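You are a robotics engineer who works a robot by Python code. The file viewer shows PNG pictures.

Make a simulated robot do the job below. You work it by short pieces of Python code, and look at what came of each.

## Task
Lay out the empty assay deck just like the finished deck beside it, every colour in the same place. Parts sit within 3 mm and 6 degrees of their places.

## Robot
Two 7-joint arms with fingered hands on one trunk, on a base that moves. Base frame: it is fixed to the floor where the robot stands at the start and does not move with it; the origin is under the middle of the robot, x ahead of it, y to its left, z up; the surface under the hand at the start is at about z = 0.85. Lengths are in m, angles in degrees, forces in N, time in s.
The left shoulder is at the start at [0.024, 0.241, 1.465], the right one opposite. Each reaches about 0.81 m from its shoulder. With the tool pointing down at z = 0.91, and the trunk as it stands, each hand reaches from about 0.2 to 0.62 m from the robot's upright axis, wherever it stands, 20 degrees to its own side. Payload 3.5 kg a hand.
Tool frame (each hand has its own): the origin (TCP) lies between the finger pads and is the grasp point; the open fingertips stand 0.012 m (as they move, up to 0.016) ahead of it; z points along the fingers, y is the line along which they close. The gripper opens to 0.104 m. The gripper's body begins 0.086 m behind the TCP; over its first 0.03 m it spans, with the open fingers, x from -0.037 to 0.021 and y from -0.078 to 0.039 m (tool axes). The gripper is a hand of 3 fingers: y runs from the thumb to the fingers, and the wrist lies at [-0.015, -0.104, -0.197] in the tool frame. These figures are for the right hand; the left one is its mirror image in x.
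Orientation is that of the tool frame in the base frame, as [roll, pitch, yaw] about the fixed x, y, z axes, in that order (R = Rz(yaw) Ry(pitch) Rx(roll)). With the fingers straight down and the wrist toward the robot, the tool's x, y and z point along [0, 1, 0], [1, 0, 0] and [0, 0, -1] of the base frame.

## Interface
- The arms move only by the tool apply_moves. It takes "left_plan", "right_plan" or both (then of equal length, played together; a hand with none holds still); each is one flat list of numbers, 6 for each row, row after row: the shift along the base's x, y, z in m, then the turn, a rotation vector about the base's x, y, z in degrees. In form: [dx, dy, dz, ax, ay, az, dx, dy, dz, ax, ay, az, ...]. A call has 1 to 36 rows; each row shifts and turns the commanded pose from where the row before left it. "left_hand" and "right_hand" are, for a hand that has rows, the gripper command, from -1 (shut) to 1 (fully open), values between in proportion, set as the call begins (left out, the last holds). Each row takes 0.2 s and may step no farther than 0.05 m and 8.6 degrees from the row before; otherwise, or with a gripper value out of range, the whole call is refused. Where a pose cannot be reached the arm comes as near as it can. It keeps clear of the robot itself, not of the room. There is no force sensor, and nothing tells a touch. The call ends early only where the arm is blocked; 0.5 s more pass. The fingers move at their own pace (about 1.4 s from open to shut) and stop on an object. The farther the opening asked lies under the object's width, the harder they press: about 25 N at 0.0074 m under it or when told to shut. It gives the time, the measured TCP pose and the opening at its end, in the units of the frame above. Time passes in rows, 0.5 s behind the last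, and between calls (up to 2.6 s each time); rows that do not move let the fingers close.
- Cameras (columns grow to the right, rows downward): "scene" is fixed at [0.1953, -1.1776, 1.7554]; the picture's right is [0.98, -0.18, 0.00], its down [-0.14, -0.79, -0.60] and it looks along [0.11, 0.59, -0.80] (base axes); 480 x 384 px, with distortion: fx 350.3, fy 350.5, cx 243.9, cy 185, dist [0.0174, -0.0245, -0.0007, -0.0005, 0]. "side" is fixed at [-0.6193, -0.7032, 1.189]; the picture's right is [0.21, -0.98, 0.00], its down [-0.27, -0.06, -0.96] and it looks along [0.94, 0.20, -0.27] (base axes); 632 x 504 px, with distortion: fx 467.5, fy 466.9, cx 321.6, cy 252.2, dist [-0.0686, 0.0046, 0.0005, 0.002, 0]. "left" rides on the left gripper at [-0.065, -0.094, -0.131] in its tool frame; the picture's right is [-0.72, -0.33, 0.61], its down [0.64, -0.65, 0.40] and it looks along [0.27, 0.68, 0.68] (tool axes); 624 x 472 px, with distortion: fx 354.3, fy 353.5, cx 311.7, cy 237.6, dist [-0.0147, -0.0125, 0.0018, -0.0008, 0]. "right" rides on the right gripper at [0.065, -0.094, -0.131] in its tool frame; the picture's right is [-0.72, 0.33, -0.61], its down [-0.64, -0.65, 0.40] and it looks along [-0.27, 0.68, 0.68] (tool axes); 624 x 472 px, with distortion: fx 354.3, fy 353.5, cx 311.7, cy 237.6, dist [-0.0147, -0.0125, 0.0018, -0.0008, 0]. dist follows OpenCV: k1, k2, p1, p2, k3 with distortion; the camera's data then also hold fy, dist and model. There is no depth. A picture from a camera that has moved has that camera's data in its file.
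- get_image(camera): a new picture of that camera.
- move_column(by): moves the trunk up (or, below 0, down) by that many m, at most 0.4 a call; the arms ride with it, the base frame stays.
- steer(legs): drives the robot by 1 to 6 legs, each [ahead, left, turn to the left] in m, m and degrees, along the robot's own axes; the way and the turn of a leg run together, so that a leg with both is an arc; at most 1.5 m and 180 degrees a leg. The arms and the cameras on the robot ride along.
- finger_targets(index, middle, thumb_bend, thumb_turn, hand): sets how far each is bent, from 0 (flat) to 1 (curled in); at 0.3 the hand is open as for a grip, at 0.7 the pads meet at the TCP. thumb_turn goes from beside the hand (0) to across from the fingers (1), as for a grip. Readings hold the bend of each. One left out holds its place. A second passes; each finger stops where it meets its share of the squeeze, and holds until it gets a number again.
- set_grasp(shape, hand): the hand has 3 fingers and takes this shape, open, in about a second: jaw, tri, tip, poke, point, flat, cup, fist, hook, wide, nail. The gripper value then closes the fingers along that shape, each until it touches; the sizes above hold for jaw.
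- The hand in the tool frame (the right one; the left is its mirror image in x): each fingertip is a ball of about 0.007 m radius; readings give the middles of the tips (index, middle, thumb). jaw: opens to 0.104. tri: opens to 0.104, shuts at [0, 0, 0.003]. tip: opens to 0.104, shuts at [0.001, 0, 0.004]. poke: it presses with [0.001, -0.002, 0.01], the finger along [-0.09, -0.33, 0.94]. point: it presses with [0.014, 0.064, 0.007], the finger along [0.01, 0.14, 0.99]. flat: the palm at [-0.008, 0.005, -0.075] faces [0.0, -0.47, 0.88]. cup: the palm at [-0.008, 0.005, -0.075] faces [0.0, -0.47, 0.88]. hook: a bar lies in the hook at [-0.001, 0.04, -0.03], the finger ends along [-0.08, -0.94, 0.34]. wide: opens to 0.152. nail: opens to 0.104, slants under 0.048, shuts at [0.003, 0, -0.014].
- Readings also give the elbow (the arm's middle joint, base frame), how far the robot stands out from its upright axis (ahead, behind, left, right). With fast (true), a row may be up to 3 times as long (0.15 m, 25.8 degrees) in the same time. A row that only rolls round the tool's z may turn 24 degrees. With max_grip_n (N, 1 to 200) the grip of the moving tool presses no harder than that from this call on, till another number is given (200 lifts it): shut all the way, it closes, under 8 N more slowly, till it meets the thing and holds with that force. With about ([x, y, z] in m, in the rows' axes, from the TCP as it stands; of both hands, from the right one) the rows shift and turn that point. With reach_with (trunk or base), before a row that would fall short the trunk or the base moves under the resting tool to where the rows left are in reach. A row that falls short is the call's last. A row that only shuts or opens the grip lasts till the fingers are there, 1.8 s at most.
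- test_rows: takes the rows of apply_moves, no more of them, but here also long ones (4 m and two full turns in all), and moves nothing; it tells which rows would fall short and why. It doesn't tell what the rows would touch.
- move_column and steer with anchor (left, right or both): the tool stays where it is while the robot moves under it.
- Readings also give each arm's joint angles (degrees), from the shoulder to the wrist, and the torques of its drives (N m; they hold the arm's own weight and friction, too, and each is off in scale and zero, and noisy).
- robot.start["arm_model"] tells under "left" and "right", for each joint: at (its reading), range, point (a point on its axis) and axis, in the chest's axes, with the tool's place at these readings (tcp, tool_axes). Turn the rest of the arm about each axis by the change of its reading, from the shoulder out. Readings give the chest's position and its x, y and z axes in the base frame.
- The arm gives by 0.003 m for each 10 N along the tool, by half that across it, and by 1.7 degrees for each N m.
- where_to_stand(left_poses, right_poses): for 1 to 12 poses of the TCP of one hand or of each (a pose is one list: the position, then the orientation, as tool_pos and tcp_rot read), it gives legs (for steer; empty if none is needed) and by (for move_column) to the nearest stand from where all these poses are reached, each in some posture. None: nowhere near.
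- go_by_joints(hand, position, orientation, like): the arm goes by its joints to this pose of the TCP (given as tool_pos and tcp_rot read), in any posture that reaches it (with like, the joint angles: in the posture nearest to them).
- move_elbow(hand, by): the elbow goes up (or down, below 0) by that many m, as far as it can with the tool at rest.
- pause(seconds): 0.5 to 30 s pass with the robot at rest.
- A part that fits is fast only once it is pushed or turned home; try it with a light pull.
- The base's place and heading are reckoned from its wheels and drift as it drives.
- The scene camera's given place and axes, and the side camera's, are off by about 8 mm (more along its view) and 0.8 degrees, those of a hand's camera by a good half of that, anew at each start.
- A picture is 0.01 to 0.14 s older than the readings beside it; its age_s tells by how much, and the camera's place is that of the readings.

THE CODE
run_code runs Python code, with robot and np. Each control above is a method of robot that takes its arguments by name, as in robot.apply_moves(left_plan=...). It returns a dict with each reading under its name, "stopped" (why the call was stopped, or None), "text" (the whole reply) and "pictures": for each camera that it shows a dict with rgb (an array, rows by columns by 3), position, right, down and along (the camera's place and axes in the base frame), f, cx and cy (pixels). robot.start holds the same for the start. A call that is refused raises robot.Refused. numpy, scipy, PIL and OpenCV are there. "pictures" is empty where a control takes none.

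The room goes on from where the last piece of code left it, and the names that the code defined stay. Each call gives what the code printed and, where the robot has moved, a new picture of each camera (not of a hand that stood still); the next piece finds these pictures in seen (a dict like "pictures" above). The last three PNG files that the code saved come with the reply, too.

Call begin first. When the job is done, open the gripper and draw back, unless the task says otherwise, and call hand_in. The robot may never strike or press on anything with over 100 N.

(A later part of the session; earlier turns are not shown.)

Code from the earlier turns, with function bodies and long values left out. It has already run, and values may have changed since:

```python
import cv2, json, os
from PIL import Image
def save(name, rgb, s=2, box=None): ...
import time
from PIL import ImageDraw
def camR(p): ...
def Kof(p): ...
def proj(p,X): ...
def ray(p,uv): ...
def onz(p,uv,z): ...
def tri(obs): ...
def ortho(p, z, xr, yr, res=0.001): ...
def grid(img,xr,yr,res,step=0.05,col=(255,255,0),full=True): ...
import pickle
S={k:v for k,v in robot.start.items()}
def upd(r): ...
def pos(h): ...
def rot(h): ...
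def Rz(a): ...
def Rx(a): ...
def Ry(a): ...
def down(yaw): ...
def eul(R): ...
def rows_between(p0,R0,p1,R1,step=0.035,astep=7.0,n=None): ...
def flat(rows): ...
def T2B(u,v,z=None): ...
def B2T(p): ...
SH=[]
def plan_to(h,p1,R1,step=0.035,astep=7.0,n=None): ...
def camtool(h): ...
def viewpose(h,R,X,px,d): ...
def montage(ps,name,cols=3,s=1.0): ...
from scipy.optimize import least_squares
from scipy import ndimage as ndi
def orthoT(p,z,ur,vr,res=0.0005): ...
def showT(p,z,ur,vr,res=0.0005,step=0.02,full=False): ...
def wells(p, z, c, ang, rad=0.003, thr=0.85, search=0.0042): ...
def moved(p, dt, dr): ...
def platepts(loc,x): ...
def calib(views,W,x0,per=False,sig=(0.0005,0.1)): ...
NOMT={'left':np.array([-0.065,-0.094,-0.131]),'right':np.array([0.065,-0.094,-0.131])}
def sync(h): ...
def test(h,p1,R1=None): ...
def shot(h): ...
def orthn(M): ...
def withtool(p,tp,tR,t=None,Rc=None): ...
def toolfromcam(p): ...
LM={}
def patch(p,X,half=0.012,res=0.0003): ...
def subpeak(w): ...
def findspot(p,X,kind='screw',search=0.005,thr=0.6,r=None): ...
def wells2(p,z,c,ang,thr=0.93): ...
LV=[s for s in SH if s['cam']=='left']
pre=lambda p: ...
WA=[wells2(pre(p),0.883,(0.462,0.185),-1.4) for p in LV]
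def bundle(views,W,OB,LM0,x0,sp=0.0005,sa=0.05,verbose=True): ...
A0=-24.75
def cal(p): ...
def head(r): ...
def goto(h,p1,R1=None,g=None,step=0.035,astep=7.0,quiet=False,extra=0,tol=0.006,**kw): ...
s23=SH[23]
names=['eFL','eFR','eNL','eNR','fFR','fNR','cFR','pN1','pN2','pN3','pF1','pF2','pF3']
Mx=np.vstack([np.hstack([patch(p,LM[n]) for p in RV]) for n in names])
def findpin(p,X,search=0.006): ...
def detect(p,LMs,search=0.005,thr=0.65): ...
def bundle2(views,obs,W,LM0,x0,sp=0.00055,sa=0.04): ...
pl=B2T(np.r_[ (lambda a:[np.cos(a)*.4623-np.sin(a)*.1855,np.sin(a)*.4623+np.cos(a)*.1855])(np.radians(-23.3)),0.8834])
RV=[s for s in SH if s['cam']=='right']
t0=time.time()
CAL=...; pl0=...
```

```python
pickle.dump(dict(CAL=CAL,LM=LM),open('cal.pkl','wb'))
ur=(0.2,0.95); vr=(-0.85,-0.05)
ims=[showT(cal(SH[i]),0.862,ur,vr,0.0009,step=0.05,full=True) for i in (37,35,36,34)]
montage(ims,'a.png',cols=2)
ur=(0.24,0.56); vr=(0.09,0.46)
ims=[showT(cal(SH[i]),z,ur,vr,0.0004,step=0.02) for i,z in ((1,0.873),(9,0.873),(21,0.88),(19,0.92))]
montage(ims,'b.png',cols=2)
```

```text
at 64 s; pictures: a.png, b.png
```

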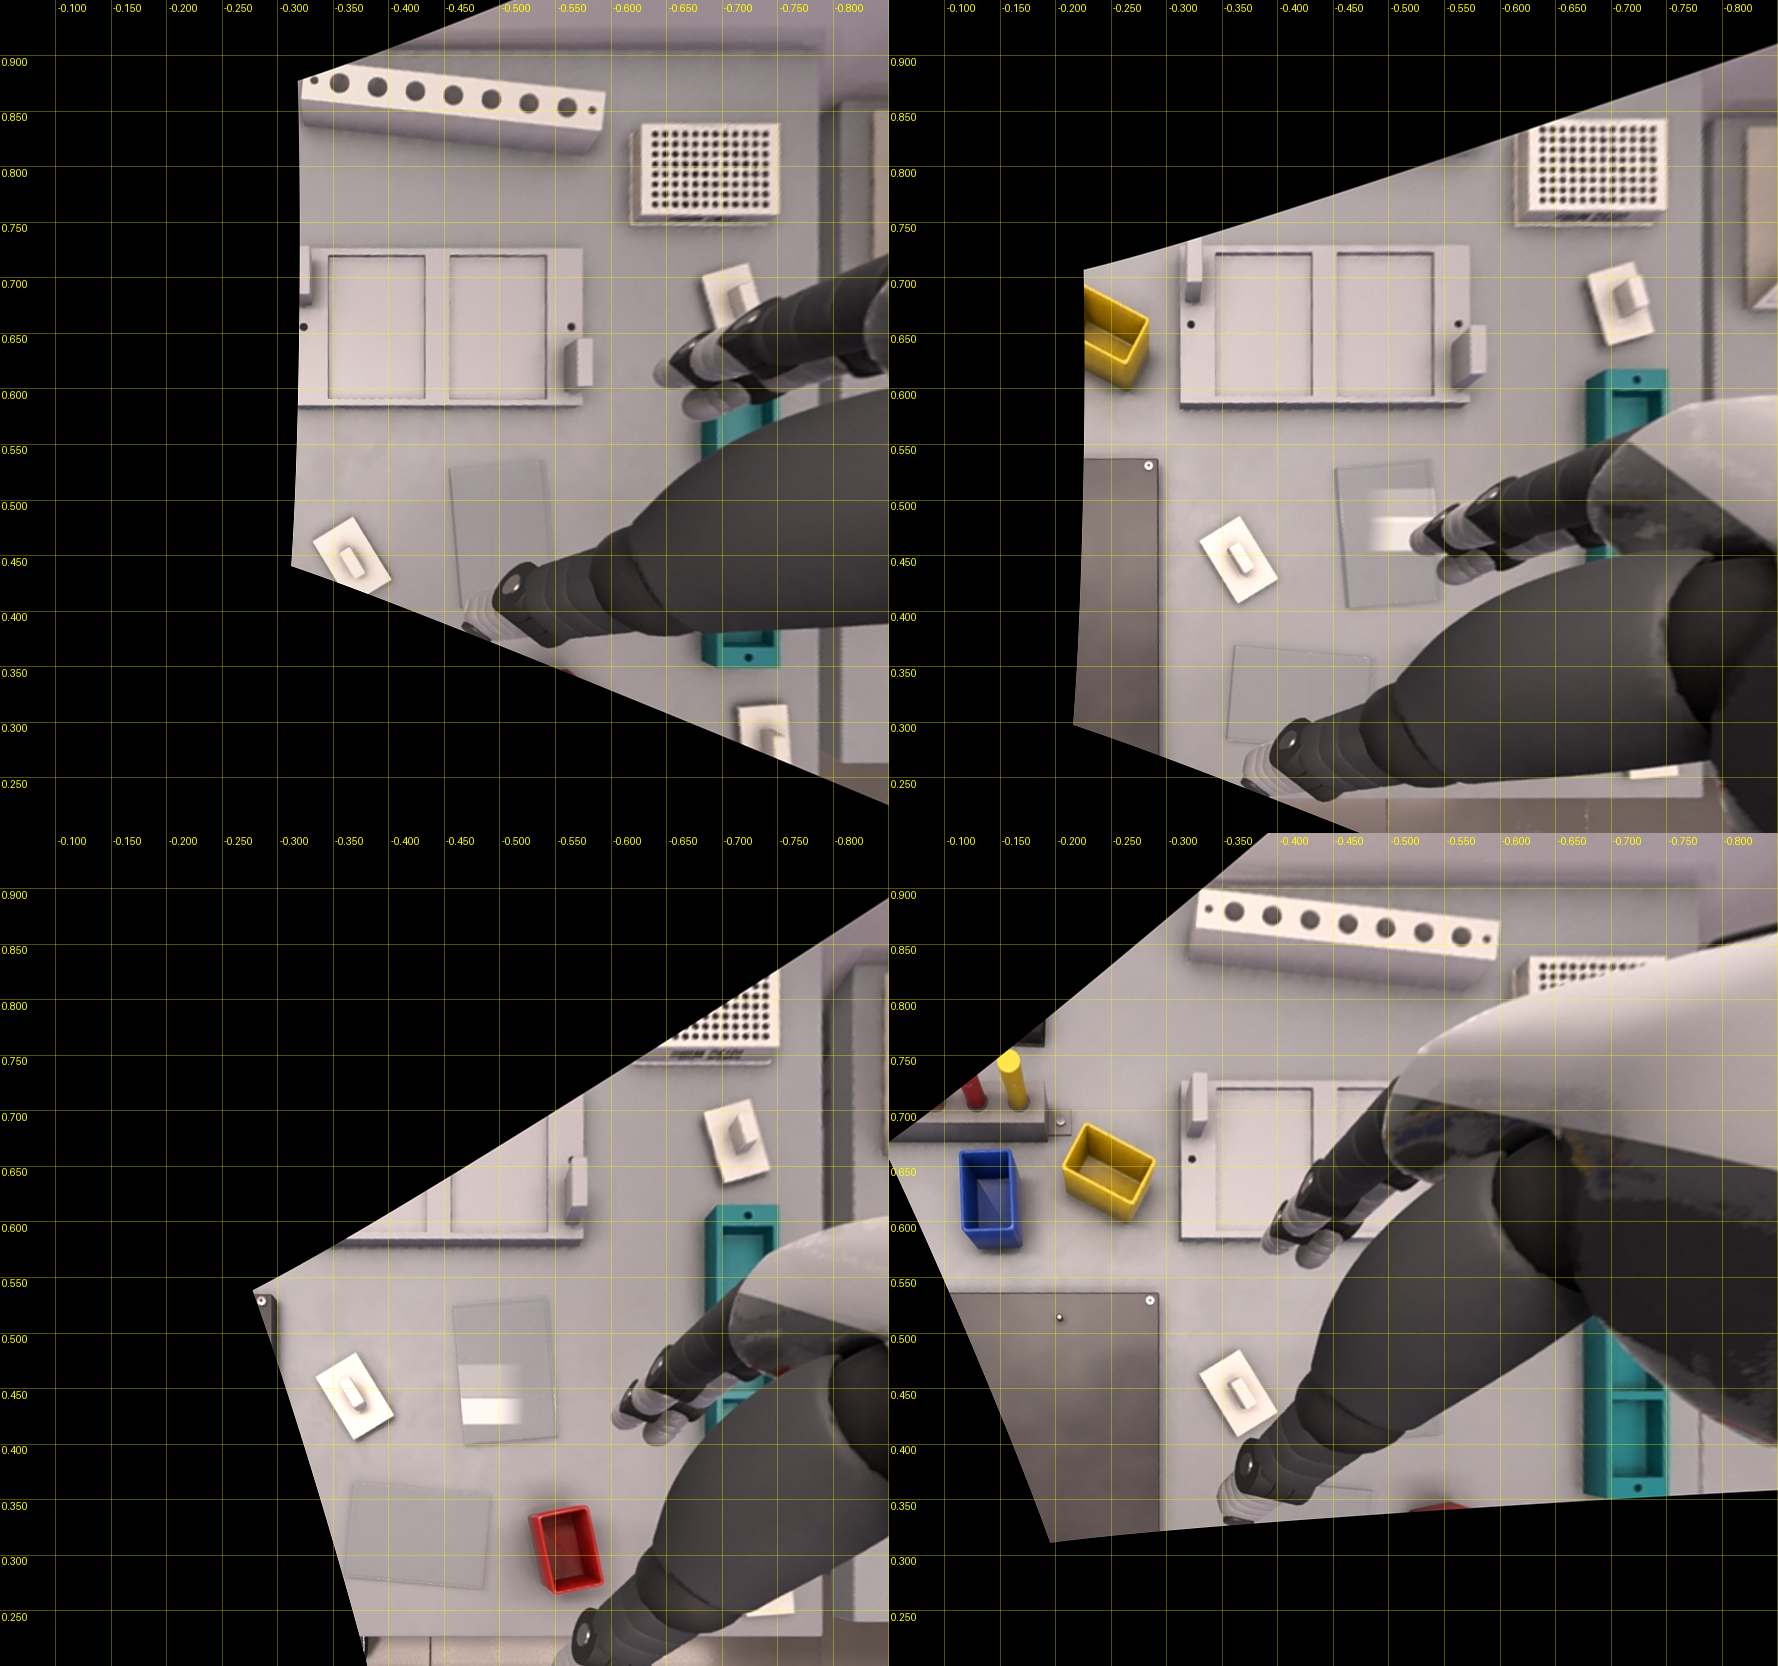

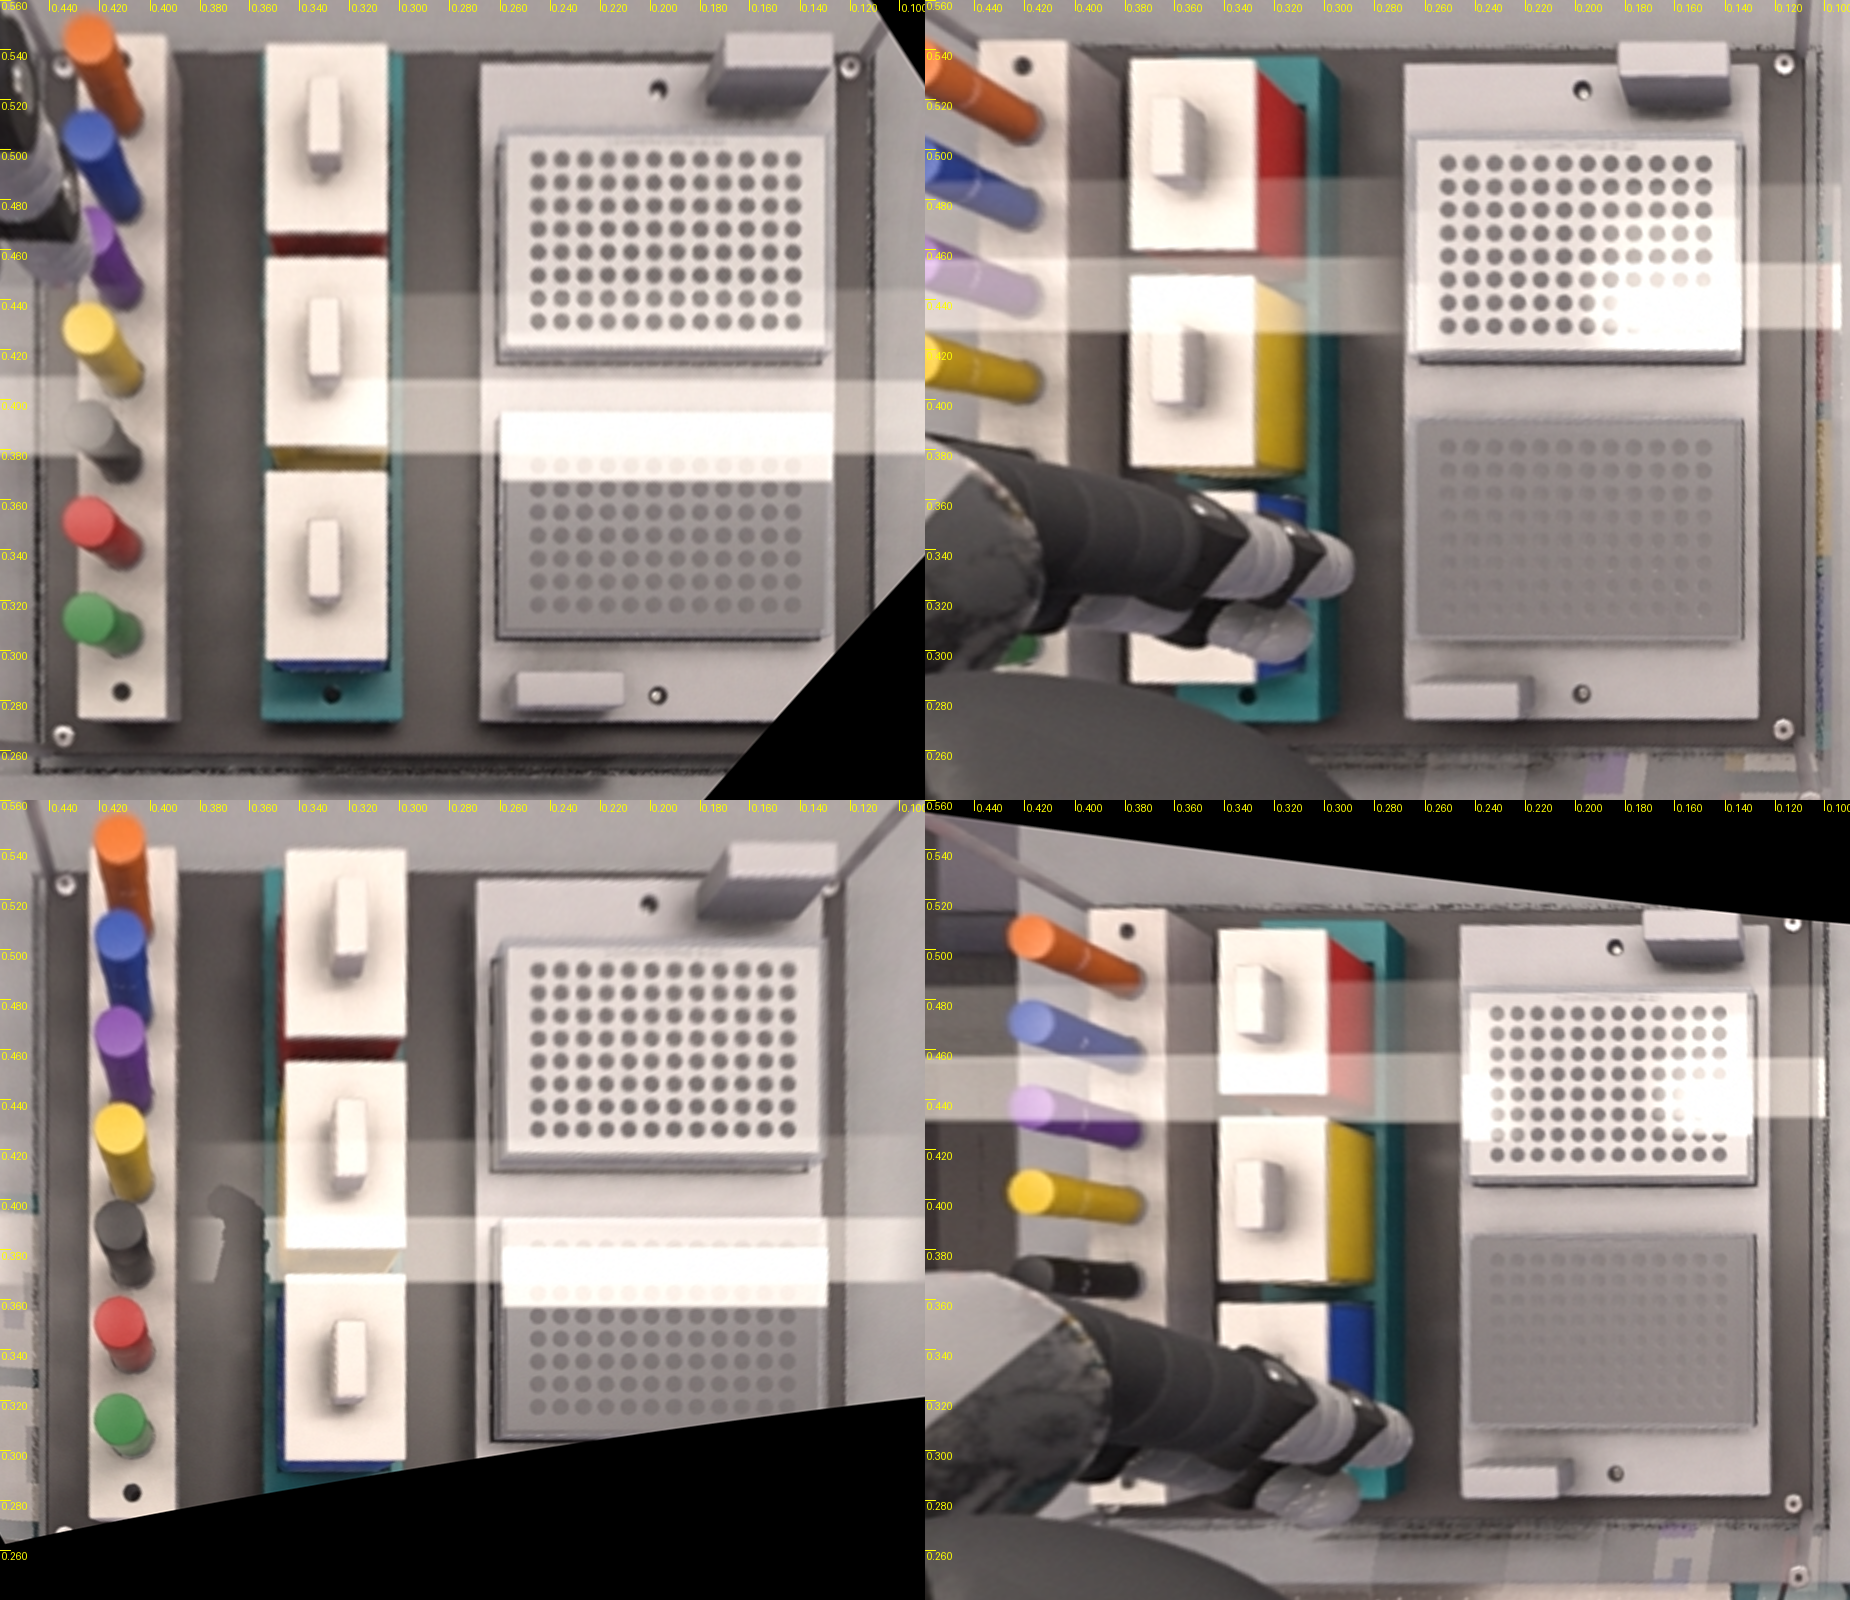

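```python
def crop(p,X,half=60,s=5):
    uv=proj(cal(p),X); h=half if np.ndim(half) else (half,half)
    box=(int(uv[0]-h[0]),int(uv[1]-h[1]),int(uv[0]+h[0]),int(uv[1]+h[1]))
    im=Image.fromarray(np.asarray(p['rgb'])).crop(box); return np.asarray(im.resize((int(im.width*s),int(im.height*s)),Image.BICUBIC))
montage([crop(SH[i],T2B(0.4577,0.197,0.88),90,3.4) for i in (0,9,14,22,19,25)],'a.png',cols=3)
montage([crop(SH[37],T2B(0.79,-0.68,0.86),60,5),crop(SH[35],T2B(0.79,-0.68,0.86),60,5),crop(SH[28],T2B(0.79,-0.12,0.86),60,5),crop(SH[2],T2B(0.79,-0.12,0.86),60,5),crop(SH[10],T2B(0.35,0.197,0.88),100,3),crop(SH[9],T2B(0.35,0.197,0.88),100,3)],'b.png',cols=3)
```

```text
at 64 s; pictures: a.png, b.png
```

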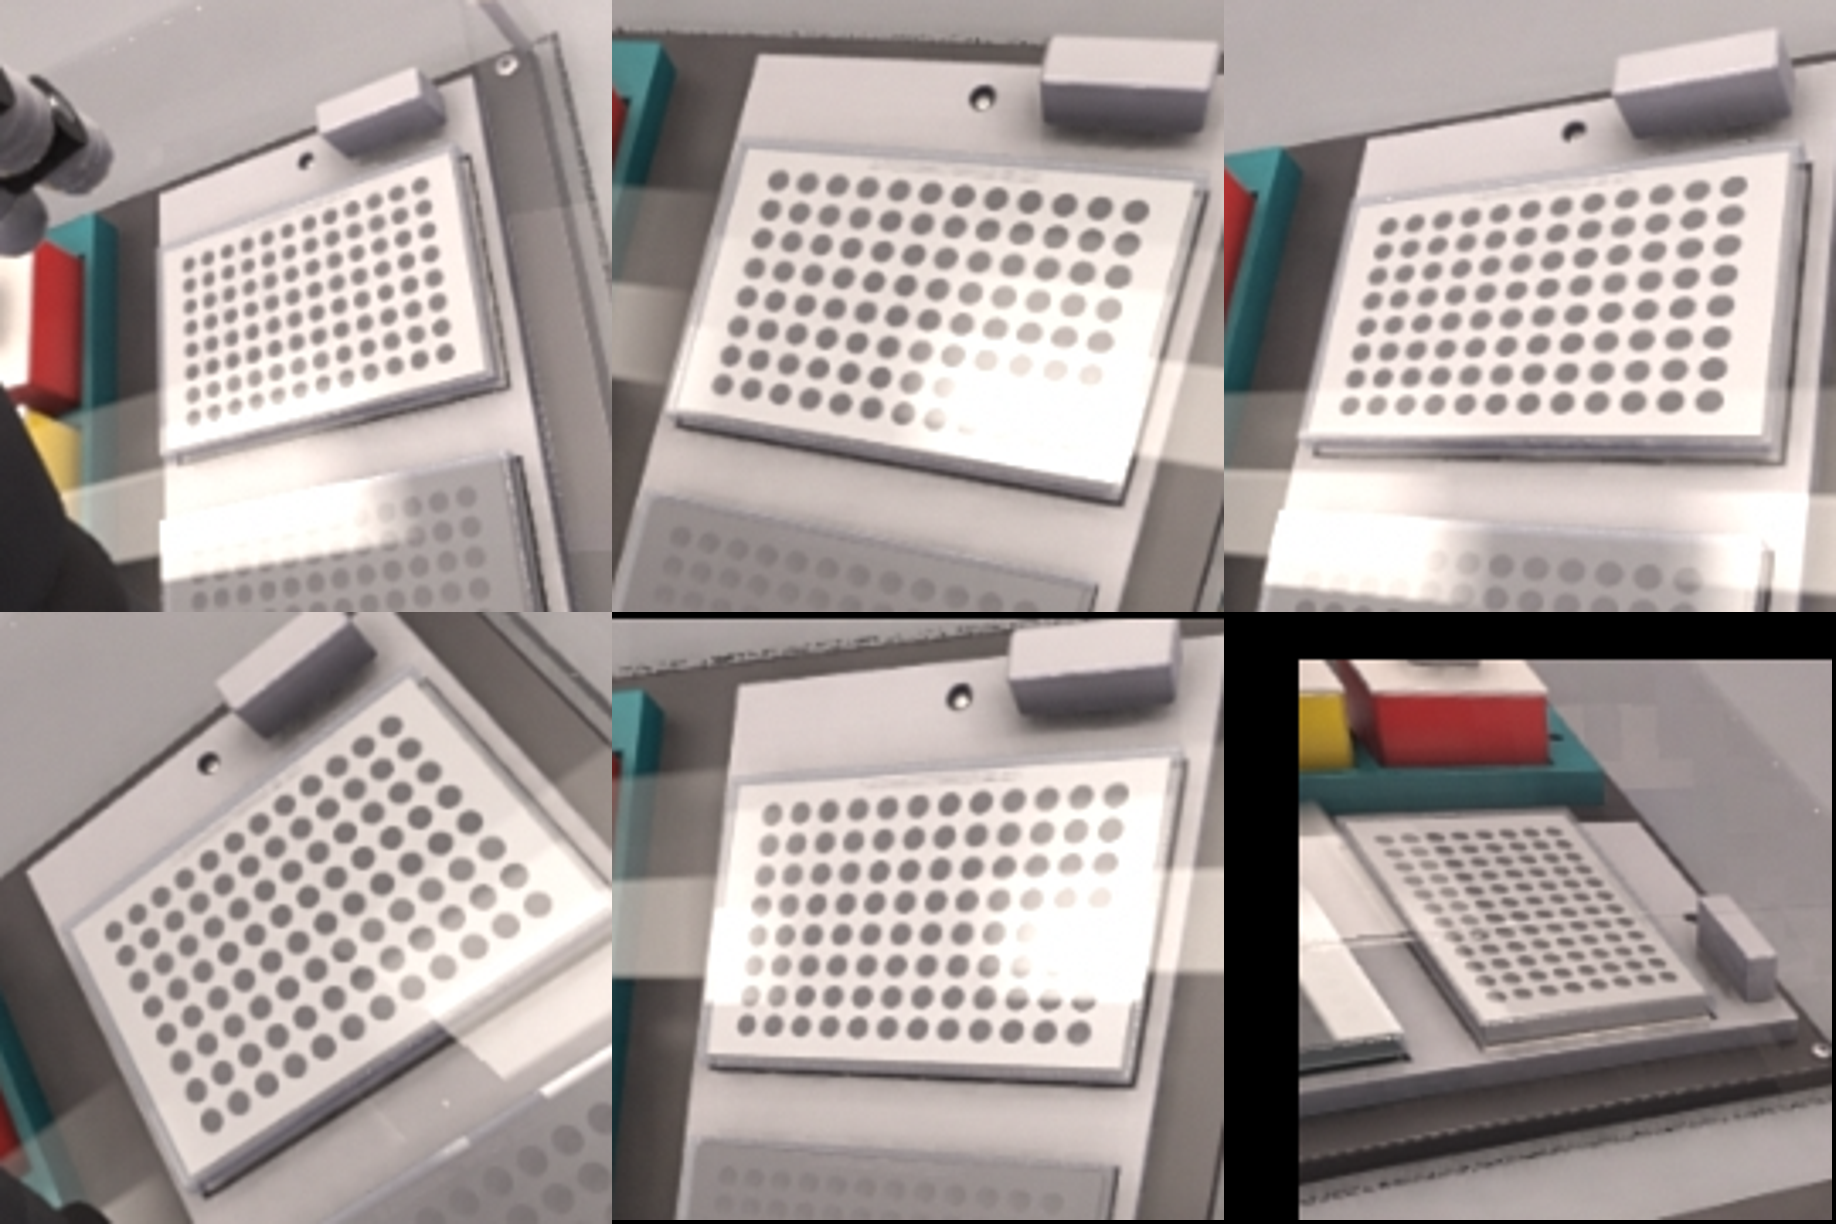

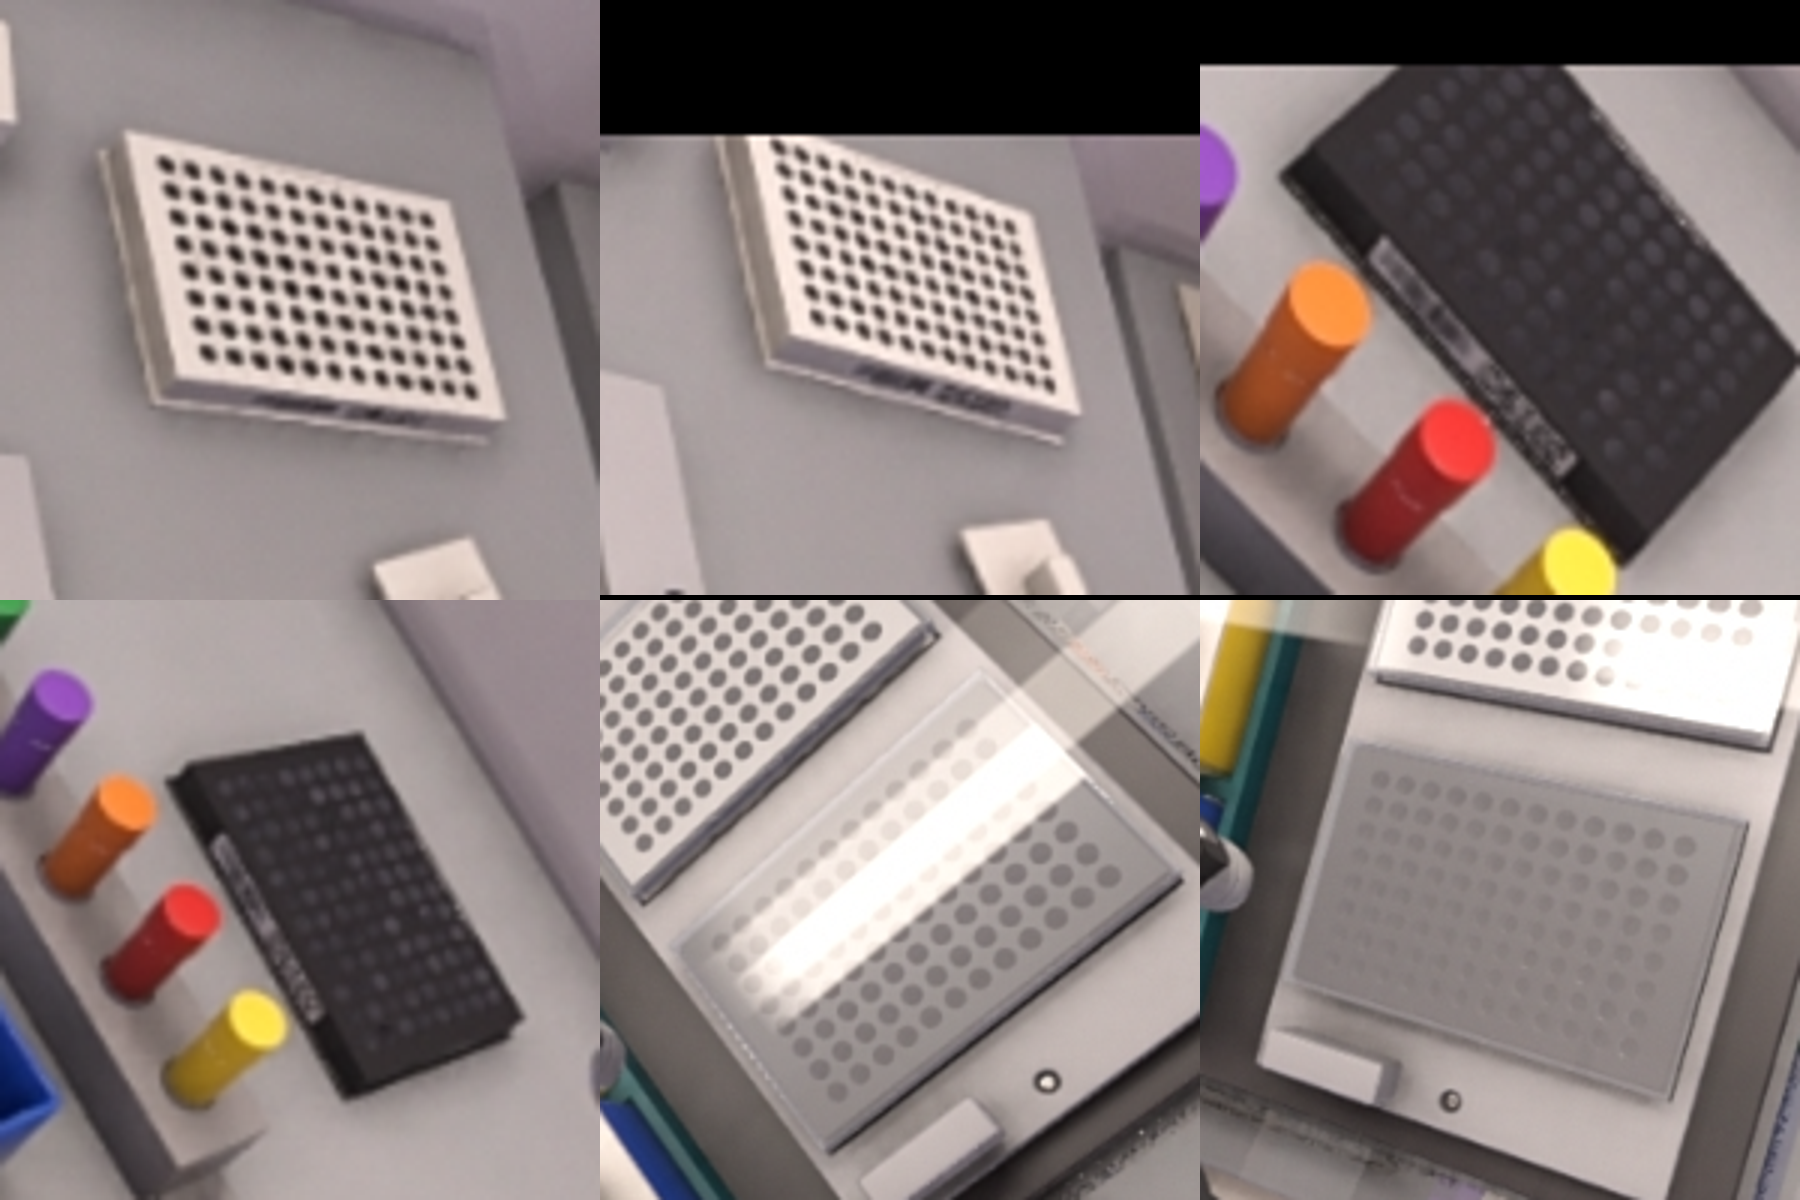

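```python
AM=robot.start['arm_model']
def _rv(a,t):
    K=np.array([[0,-a[2],a[1]],[a[2],0,-a[0]],[-a[1],a[0],0]]); return np.eye(3)+np.sin(t)*K+(1-np.cos(t))*K@K
AMn={h:dict(at=np.array(m['at']),rng=np.array(m['range']),pt=np.array(m['point']),ax=np.array(m['axis'])/np.linalg.norm(m['axis'],axis=1,keepdims=True),tcp=np.array(m['tcp']),R=orthn(np.array(m['tool_axes']).T)) for h,m in AM.items()}
def fk(h,q):
    m=AMn[h]; R=np.eye(3); t=np.zeros(3); pts=[];axs=[]
    for i in range(7):
        pts.append(R@m['pt'][i]+t); axs.append(R@m['ax'][i])
        Ri=_rv(m['ax'][i],np.radians(q[i]-m['at'][i])); t=t+R@(m['pt'][i]-Ri@m['pt'][i]); R=R@Ri
    return R@m['tcp']+t,R@m['R'],np.array(pts),np.array(axs)
def chest(): return np.array(S['chest position']),orthn(np.array(S['chest axes']).T)
def ik(h,p,R,q0,it=60):
    m=AMn[h]; q=np.array(q0,float); mid=m['rng'].mean(1); hw=(m['rng'][:,1]-m['rng'][:,0])/2
    for k in range(it):
        pp,RR,pts,axs=fk(h,q); e=np.r_[p-pp,0.2*cv2.Rodrigues(R@RR.T)[0].ravel()]
        J=np.vstack([np.cross(axs,pp-pts).T,0.2*axs.T])
        Ji=J.T@np.linalg.inv(J@J.T+1e-4*np.eye(6))
        g=-((q-mid)/hw)**7*0.25 if k<it-12 else np.zeros(7)
        dq=Ji@e+(np.eye(7)-Ji@J)@g; dq*=min(1,0.3/np.abs(dq).max())
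        q=np.clip(q+np.degrees(dq),m['rng'][:,0]+1,m['rng'][:,1]-1)
    pp,RR,pts,axs=fk(h,q); e=np.r_[p-pp,0.2*cv2.Rodrigues(R@RR.T)[0].ravel()]
    return q,np.linalg.norm(e),np.min(hw-np.abs(q-mid)),pts
cp,cR=chest()
for h in('left','right'):
    p,R,pts,_=fk(h,S[h+'_joint angles']); print(cp+cR@p-pos(h),cp+cR@pts[3],S[h+'_elbow'], np.linalg.norm(pts[3]-pts[1]),np.linalg.norm(pts[5]-pts[3]))
def downT(y): return down(A0+y)
def reach(h,pT,R,stand,q0=None):
    # stand=(u,v,heading_T,dz)
    c=T2B(stand[0],stand[1],1.465+stand[3]); Rc=Rz(A0+stand[2]).as_matrix()
    p=Rc.T@(T2B(*pT)-c); Rl=Rc.T@R.as_matrix(); best=None
    seeds=[q0] if q0 is not None else [[30,30,-50,100,0,-70,50],[50,70,-90,100,0,-50,90],[30,50,-60,90,0,-40,-60],[30,50,-60,90,0,0,150]]
    for s in seeds:
        q,e,mg,pts=ik(h,p,Rl,s)
        sc=mg-e*5000
        if best is None or sc>best[0]: best=(sc,q,e,mg,B2T(c+Rc@pts[3]))
    return best
for pT,y,st in [((0.39,-0.073,0.88),90,(0,-0.1,0,0)),((0.39,-0.073,0.88),90,(0,-0.1,0,-0.15)),((0.39,-0.073,0.88),0,(0,-0.1,0,-0.15)),((0.39,-0.2,0.88),180,(0,-0.1,0,-0.15)),((0.39,-0.2,0.88),-90,(0,-0.1,0,-0.15)),((0.835,-0.445,0.88),0,(0.03,-0.3,45,-0.2))]:
    b=reach('right',pT,downT(y),st); print(pT,y,st,np.round(b[1]),round(b[2],4),round(b[3],1),np.round(b[4],2))
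```

```text
[0.00034803 0.0015766  0.00082895] [0.27461996 0.33526745 1.32474099] [0.2744, 0.3362, 1.3238] 0.30296378874476826 0.27985610780026127
[0.0007994  0.00065598 0.00160853] [ 0.00835957 -0.54229947  1.46750967] [0.009, -0.5435, 1.4662] 0.3029998853523059 0.27991917442781195
(0.39, -0.073, 0.88) 90 (0, -0.1, 0, 0) [ 45.   0. -90.  35. -73.  36. 100.] 0.0 23.3 [ 0.23 -0.31  1.25]
(0.39, -0.073, 0.88) 90 (0, -0.1, 0, -0.15) [ 51.  18. -79.  80.  76. -50. -38.] 0.0 40.9 [ 0.25 -0.41  1.13]
(0.39, -0.073, 0.88) 0 (0, -0.1, 0, -0.15) [ 53.   9. -95.  94.  15. -84.  94.] 0.0 31.3 [ 0.26 -0.36  1.13]
(0.39, -0.2, 0.88) 180 (0, -0.1, 0, -0.15) [  66.    7.  -96.   48.  103.  -95. -139.] 0.0 20.0 [ 0.3  -0.35  1.19]
(0.39, -0.2, 0.88) -90 (0, -0.1, 0, -0.15) [  61.    6.  -97.   76.   54. -110.  165.] 0.0 5.0 [ 0.28 -0.34  1.17]
(0.835, -0.445, 0.88) 0 (0.03, -0.3, 45, -0.2) [ 58.  66. -81.  50.  65. -36.  46.] 0.0 48.3 [ 0.49 -0.55  1.19]
at 64 s; pictures: none, as the robot has not moved
```

```python
r=goto('right',T2B(0.50,-0.24,1.08),downT(15))
Xh=T2B(0.50,-0.24,1.12)
for yaw,pit in[(-70,-40),(-60,-40),(-50,-35)]:
    R=downT(yaw)*Rx(pit); p1=viewpose('left',R,Xh,(470,220),0.33); print(np.round(B2T(p1),3),np.round(B2T(p1+R.apply(NOMT['left'])),3),test('left',p1,R))
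print(S['right_joint angles'],S['right_elbow'])
```

```text
right err mm [ 0.  -0.8  1.5] deg [-0.26  0.25 -0.25] w 0.1038
[ 0.532 -0.063  1.185] [0.417 0.062 1.225] left hand would fall short: row 8 (row 8: joint 2 at its end (1 is at the shoulder); short by 0.013 m and 3.0 degrees; the last pose is in reach with the trunk moved by -0.05 m; with reach_with the robot looks for a place from which the rows are in reach)
[ 0.501 -0.06   1.185] [0.366 0.043 1.225] every row is in reach
[ 0.473 -0.067  1.198] [0.326 0.007 1.252] every row is in reach
[60.7, 88.3, -100.0, 119.0, 22.0, -39.1, 79.1] [0.0539, -0.5426, 1.4427]
at 66 s; pictures: scene, right, side
```

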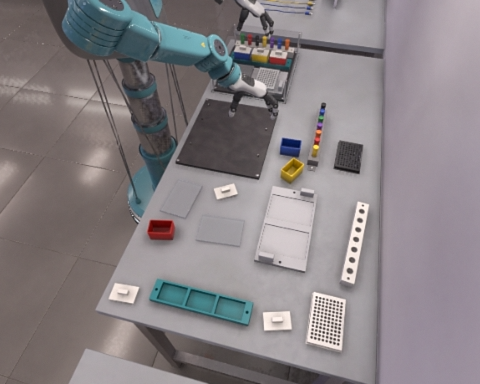

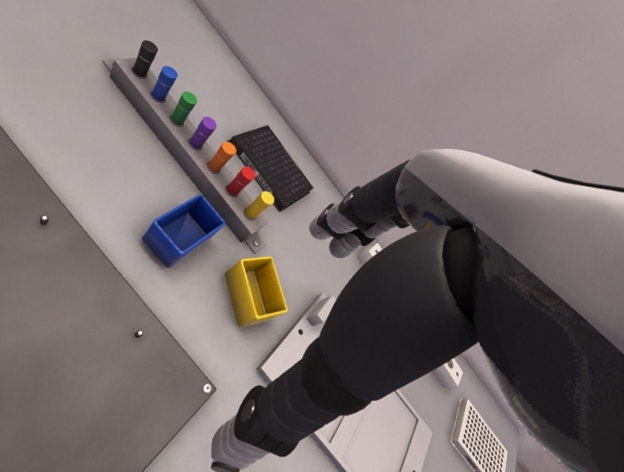

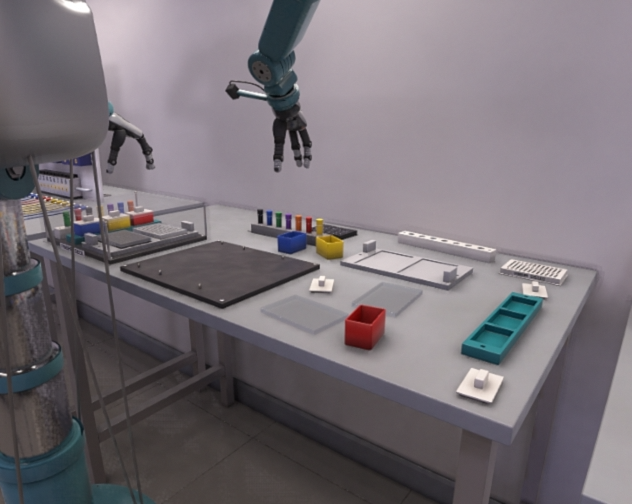

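```python
R=downT(-60)*Rx(-35); p1=viewpose('left',R,Xh,(470,240),0.35); print(B2T(p1))
goto('left',T2B(0.45,0.12,1.19),downT(-20)*Rx(-15))
goto('left',p1,R)
def grip(h,g,n=4,**kw):
    r=upd(robot.apply_moves(**{h+'_plan':[0.]*6*n,h+'_hand':float(g)},**kw)); return r
def toolview(p,tp,tR,x=0.0,yr=(-0.1,0.1),zr=(-0.13,0.03),res=0.0004):
    ys=np.arange(yr[0],yr[1],res); zs=np.arange(zr[0],zr[1],res)
    G=np.stack(np.broadcast_arrays(x,ys[None,:],zs[:,None]),-1)
    uv=proj(p,tp+tR.apply(G.reshape(-1,3)).reshape(G.shape)).astype(np.float32)
    im=Image.fromarray(cv2.remap(np.asarray(p['rgb']),uv[...,0],uv[...,1],cv2.INTER_CUBIC)); d=ImageDraw.Draw(im,'RGBA')
    for y in np.arange(-0.1,0.1,0.02): d.line([((y-yr[0])/res,0),((y-yr[0])/res,im.height)],fill=(255,255,0,70))
    for z in np.arange(-0.12,0.03,0.02): d.line([(0,(z-zr[0])/res),(im.width,(z-zr[0])/res)],fill=(255,255,0,70))
    return im
ims=[];own=[]
GT=[]
for g in (1,0.65,0.3,-0.1,-0.45,-0.72,-1):
    grip('right',g,6); p=cal(shot('left')); own.append(shot('right')); ft=S['right_fingertips']; print(g,S['right_grip_width'],ft,S['right_bend']); GT.append((g,S['right_grip_width'],ft))
    im=toolview(p,pos('right'),rot('right')); d=ImageDraw.Draw(im)
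    for f in ft: 
        a=(f[1]+0.1)/0.0004;b=(f[2]+0.13)/0.0004; d.ellipse([a-17.5,b-17.5,a+17.5,b+17.5],outline=(255,0,0))
    ims.append(np.asarray(im))
montage(ims,'a.png',cols=4); montage(own,'b.png',cols=4,s=0.75)
```

```text
[ 0.48841016 -0.05898959  1.21901736]
left err mm [-0.8  0.3  2. ] deg [0.42 0.   0.15] w 0.1037
left err mm [1.5 1.3 1.4] deg [ 0.11 -0.09  0.05] w 0.1037
1 0.1038 [[0.0064, 0.0584, 0.003], [-0.0114, 0.0589, 0.004], [-0.0001, -0.0588, 0.0024]] [0.3, 0.3, 0.3, 0.97]
0.65 0.0861 [[0.0068, 0.0493, 0.0044], [-0.0109, 0.0506, 0.0041], [0.0, -0.0507, 0.0033]] [0.37, 0.37, 0.37, 0.98]
0.3 0.068 [[0.0055, 0.0395, 0.0041], [-0.011, 0.0404, 0.004], [-0.0001, -0.0424, 0.0032]] [0.44, 0.44, 0.44, 0.99]
-0.1 0.0473 [[0.0058, 0.0303, 0.004], [-0.0113, 0.031, 0.0035], [-0.0003, -0.0318, 0.0024]] [0.52, 0.52, 0.51, 1.0]
-0.45 0.0276 [[0.0065, 0.0205, 0.0041], [-0.0118, 0.0213, 0.0044], [0.0, -0.0218, 0.0023]] [0.6, 0.59, 0.59, 1.0]
-0.72 0.0155 [[0.0063, 0.0151, 0.004], [-0.0107, 0.0142, 0.004], [0.0007, -0.015, 0.0032]] [0.65, 0.65, 0.64, 1.0]
-1 0.0 [[0.0057, 0.003, 0.0033], [-0.0083, 0.0003, 0.0025], [0.001, -0.0032, 0.0023]] [0.71, 0.72, 0.71, 1.0]
at 83 s; pictures: scene, right, left, side, a.png, b.png
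```

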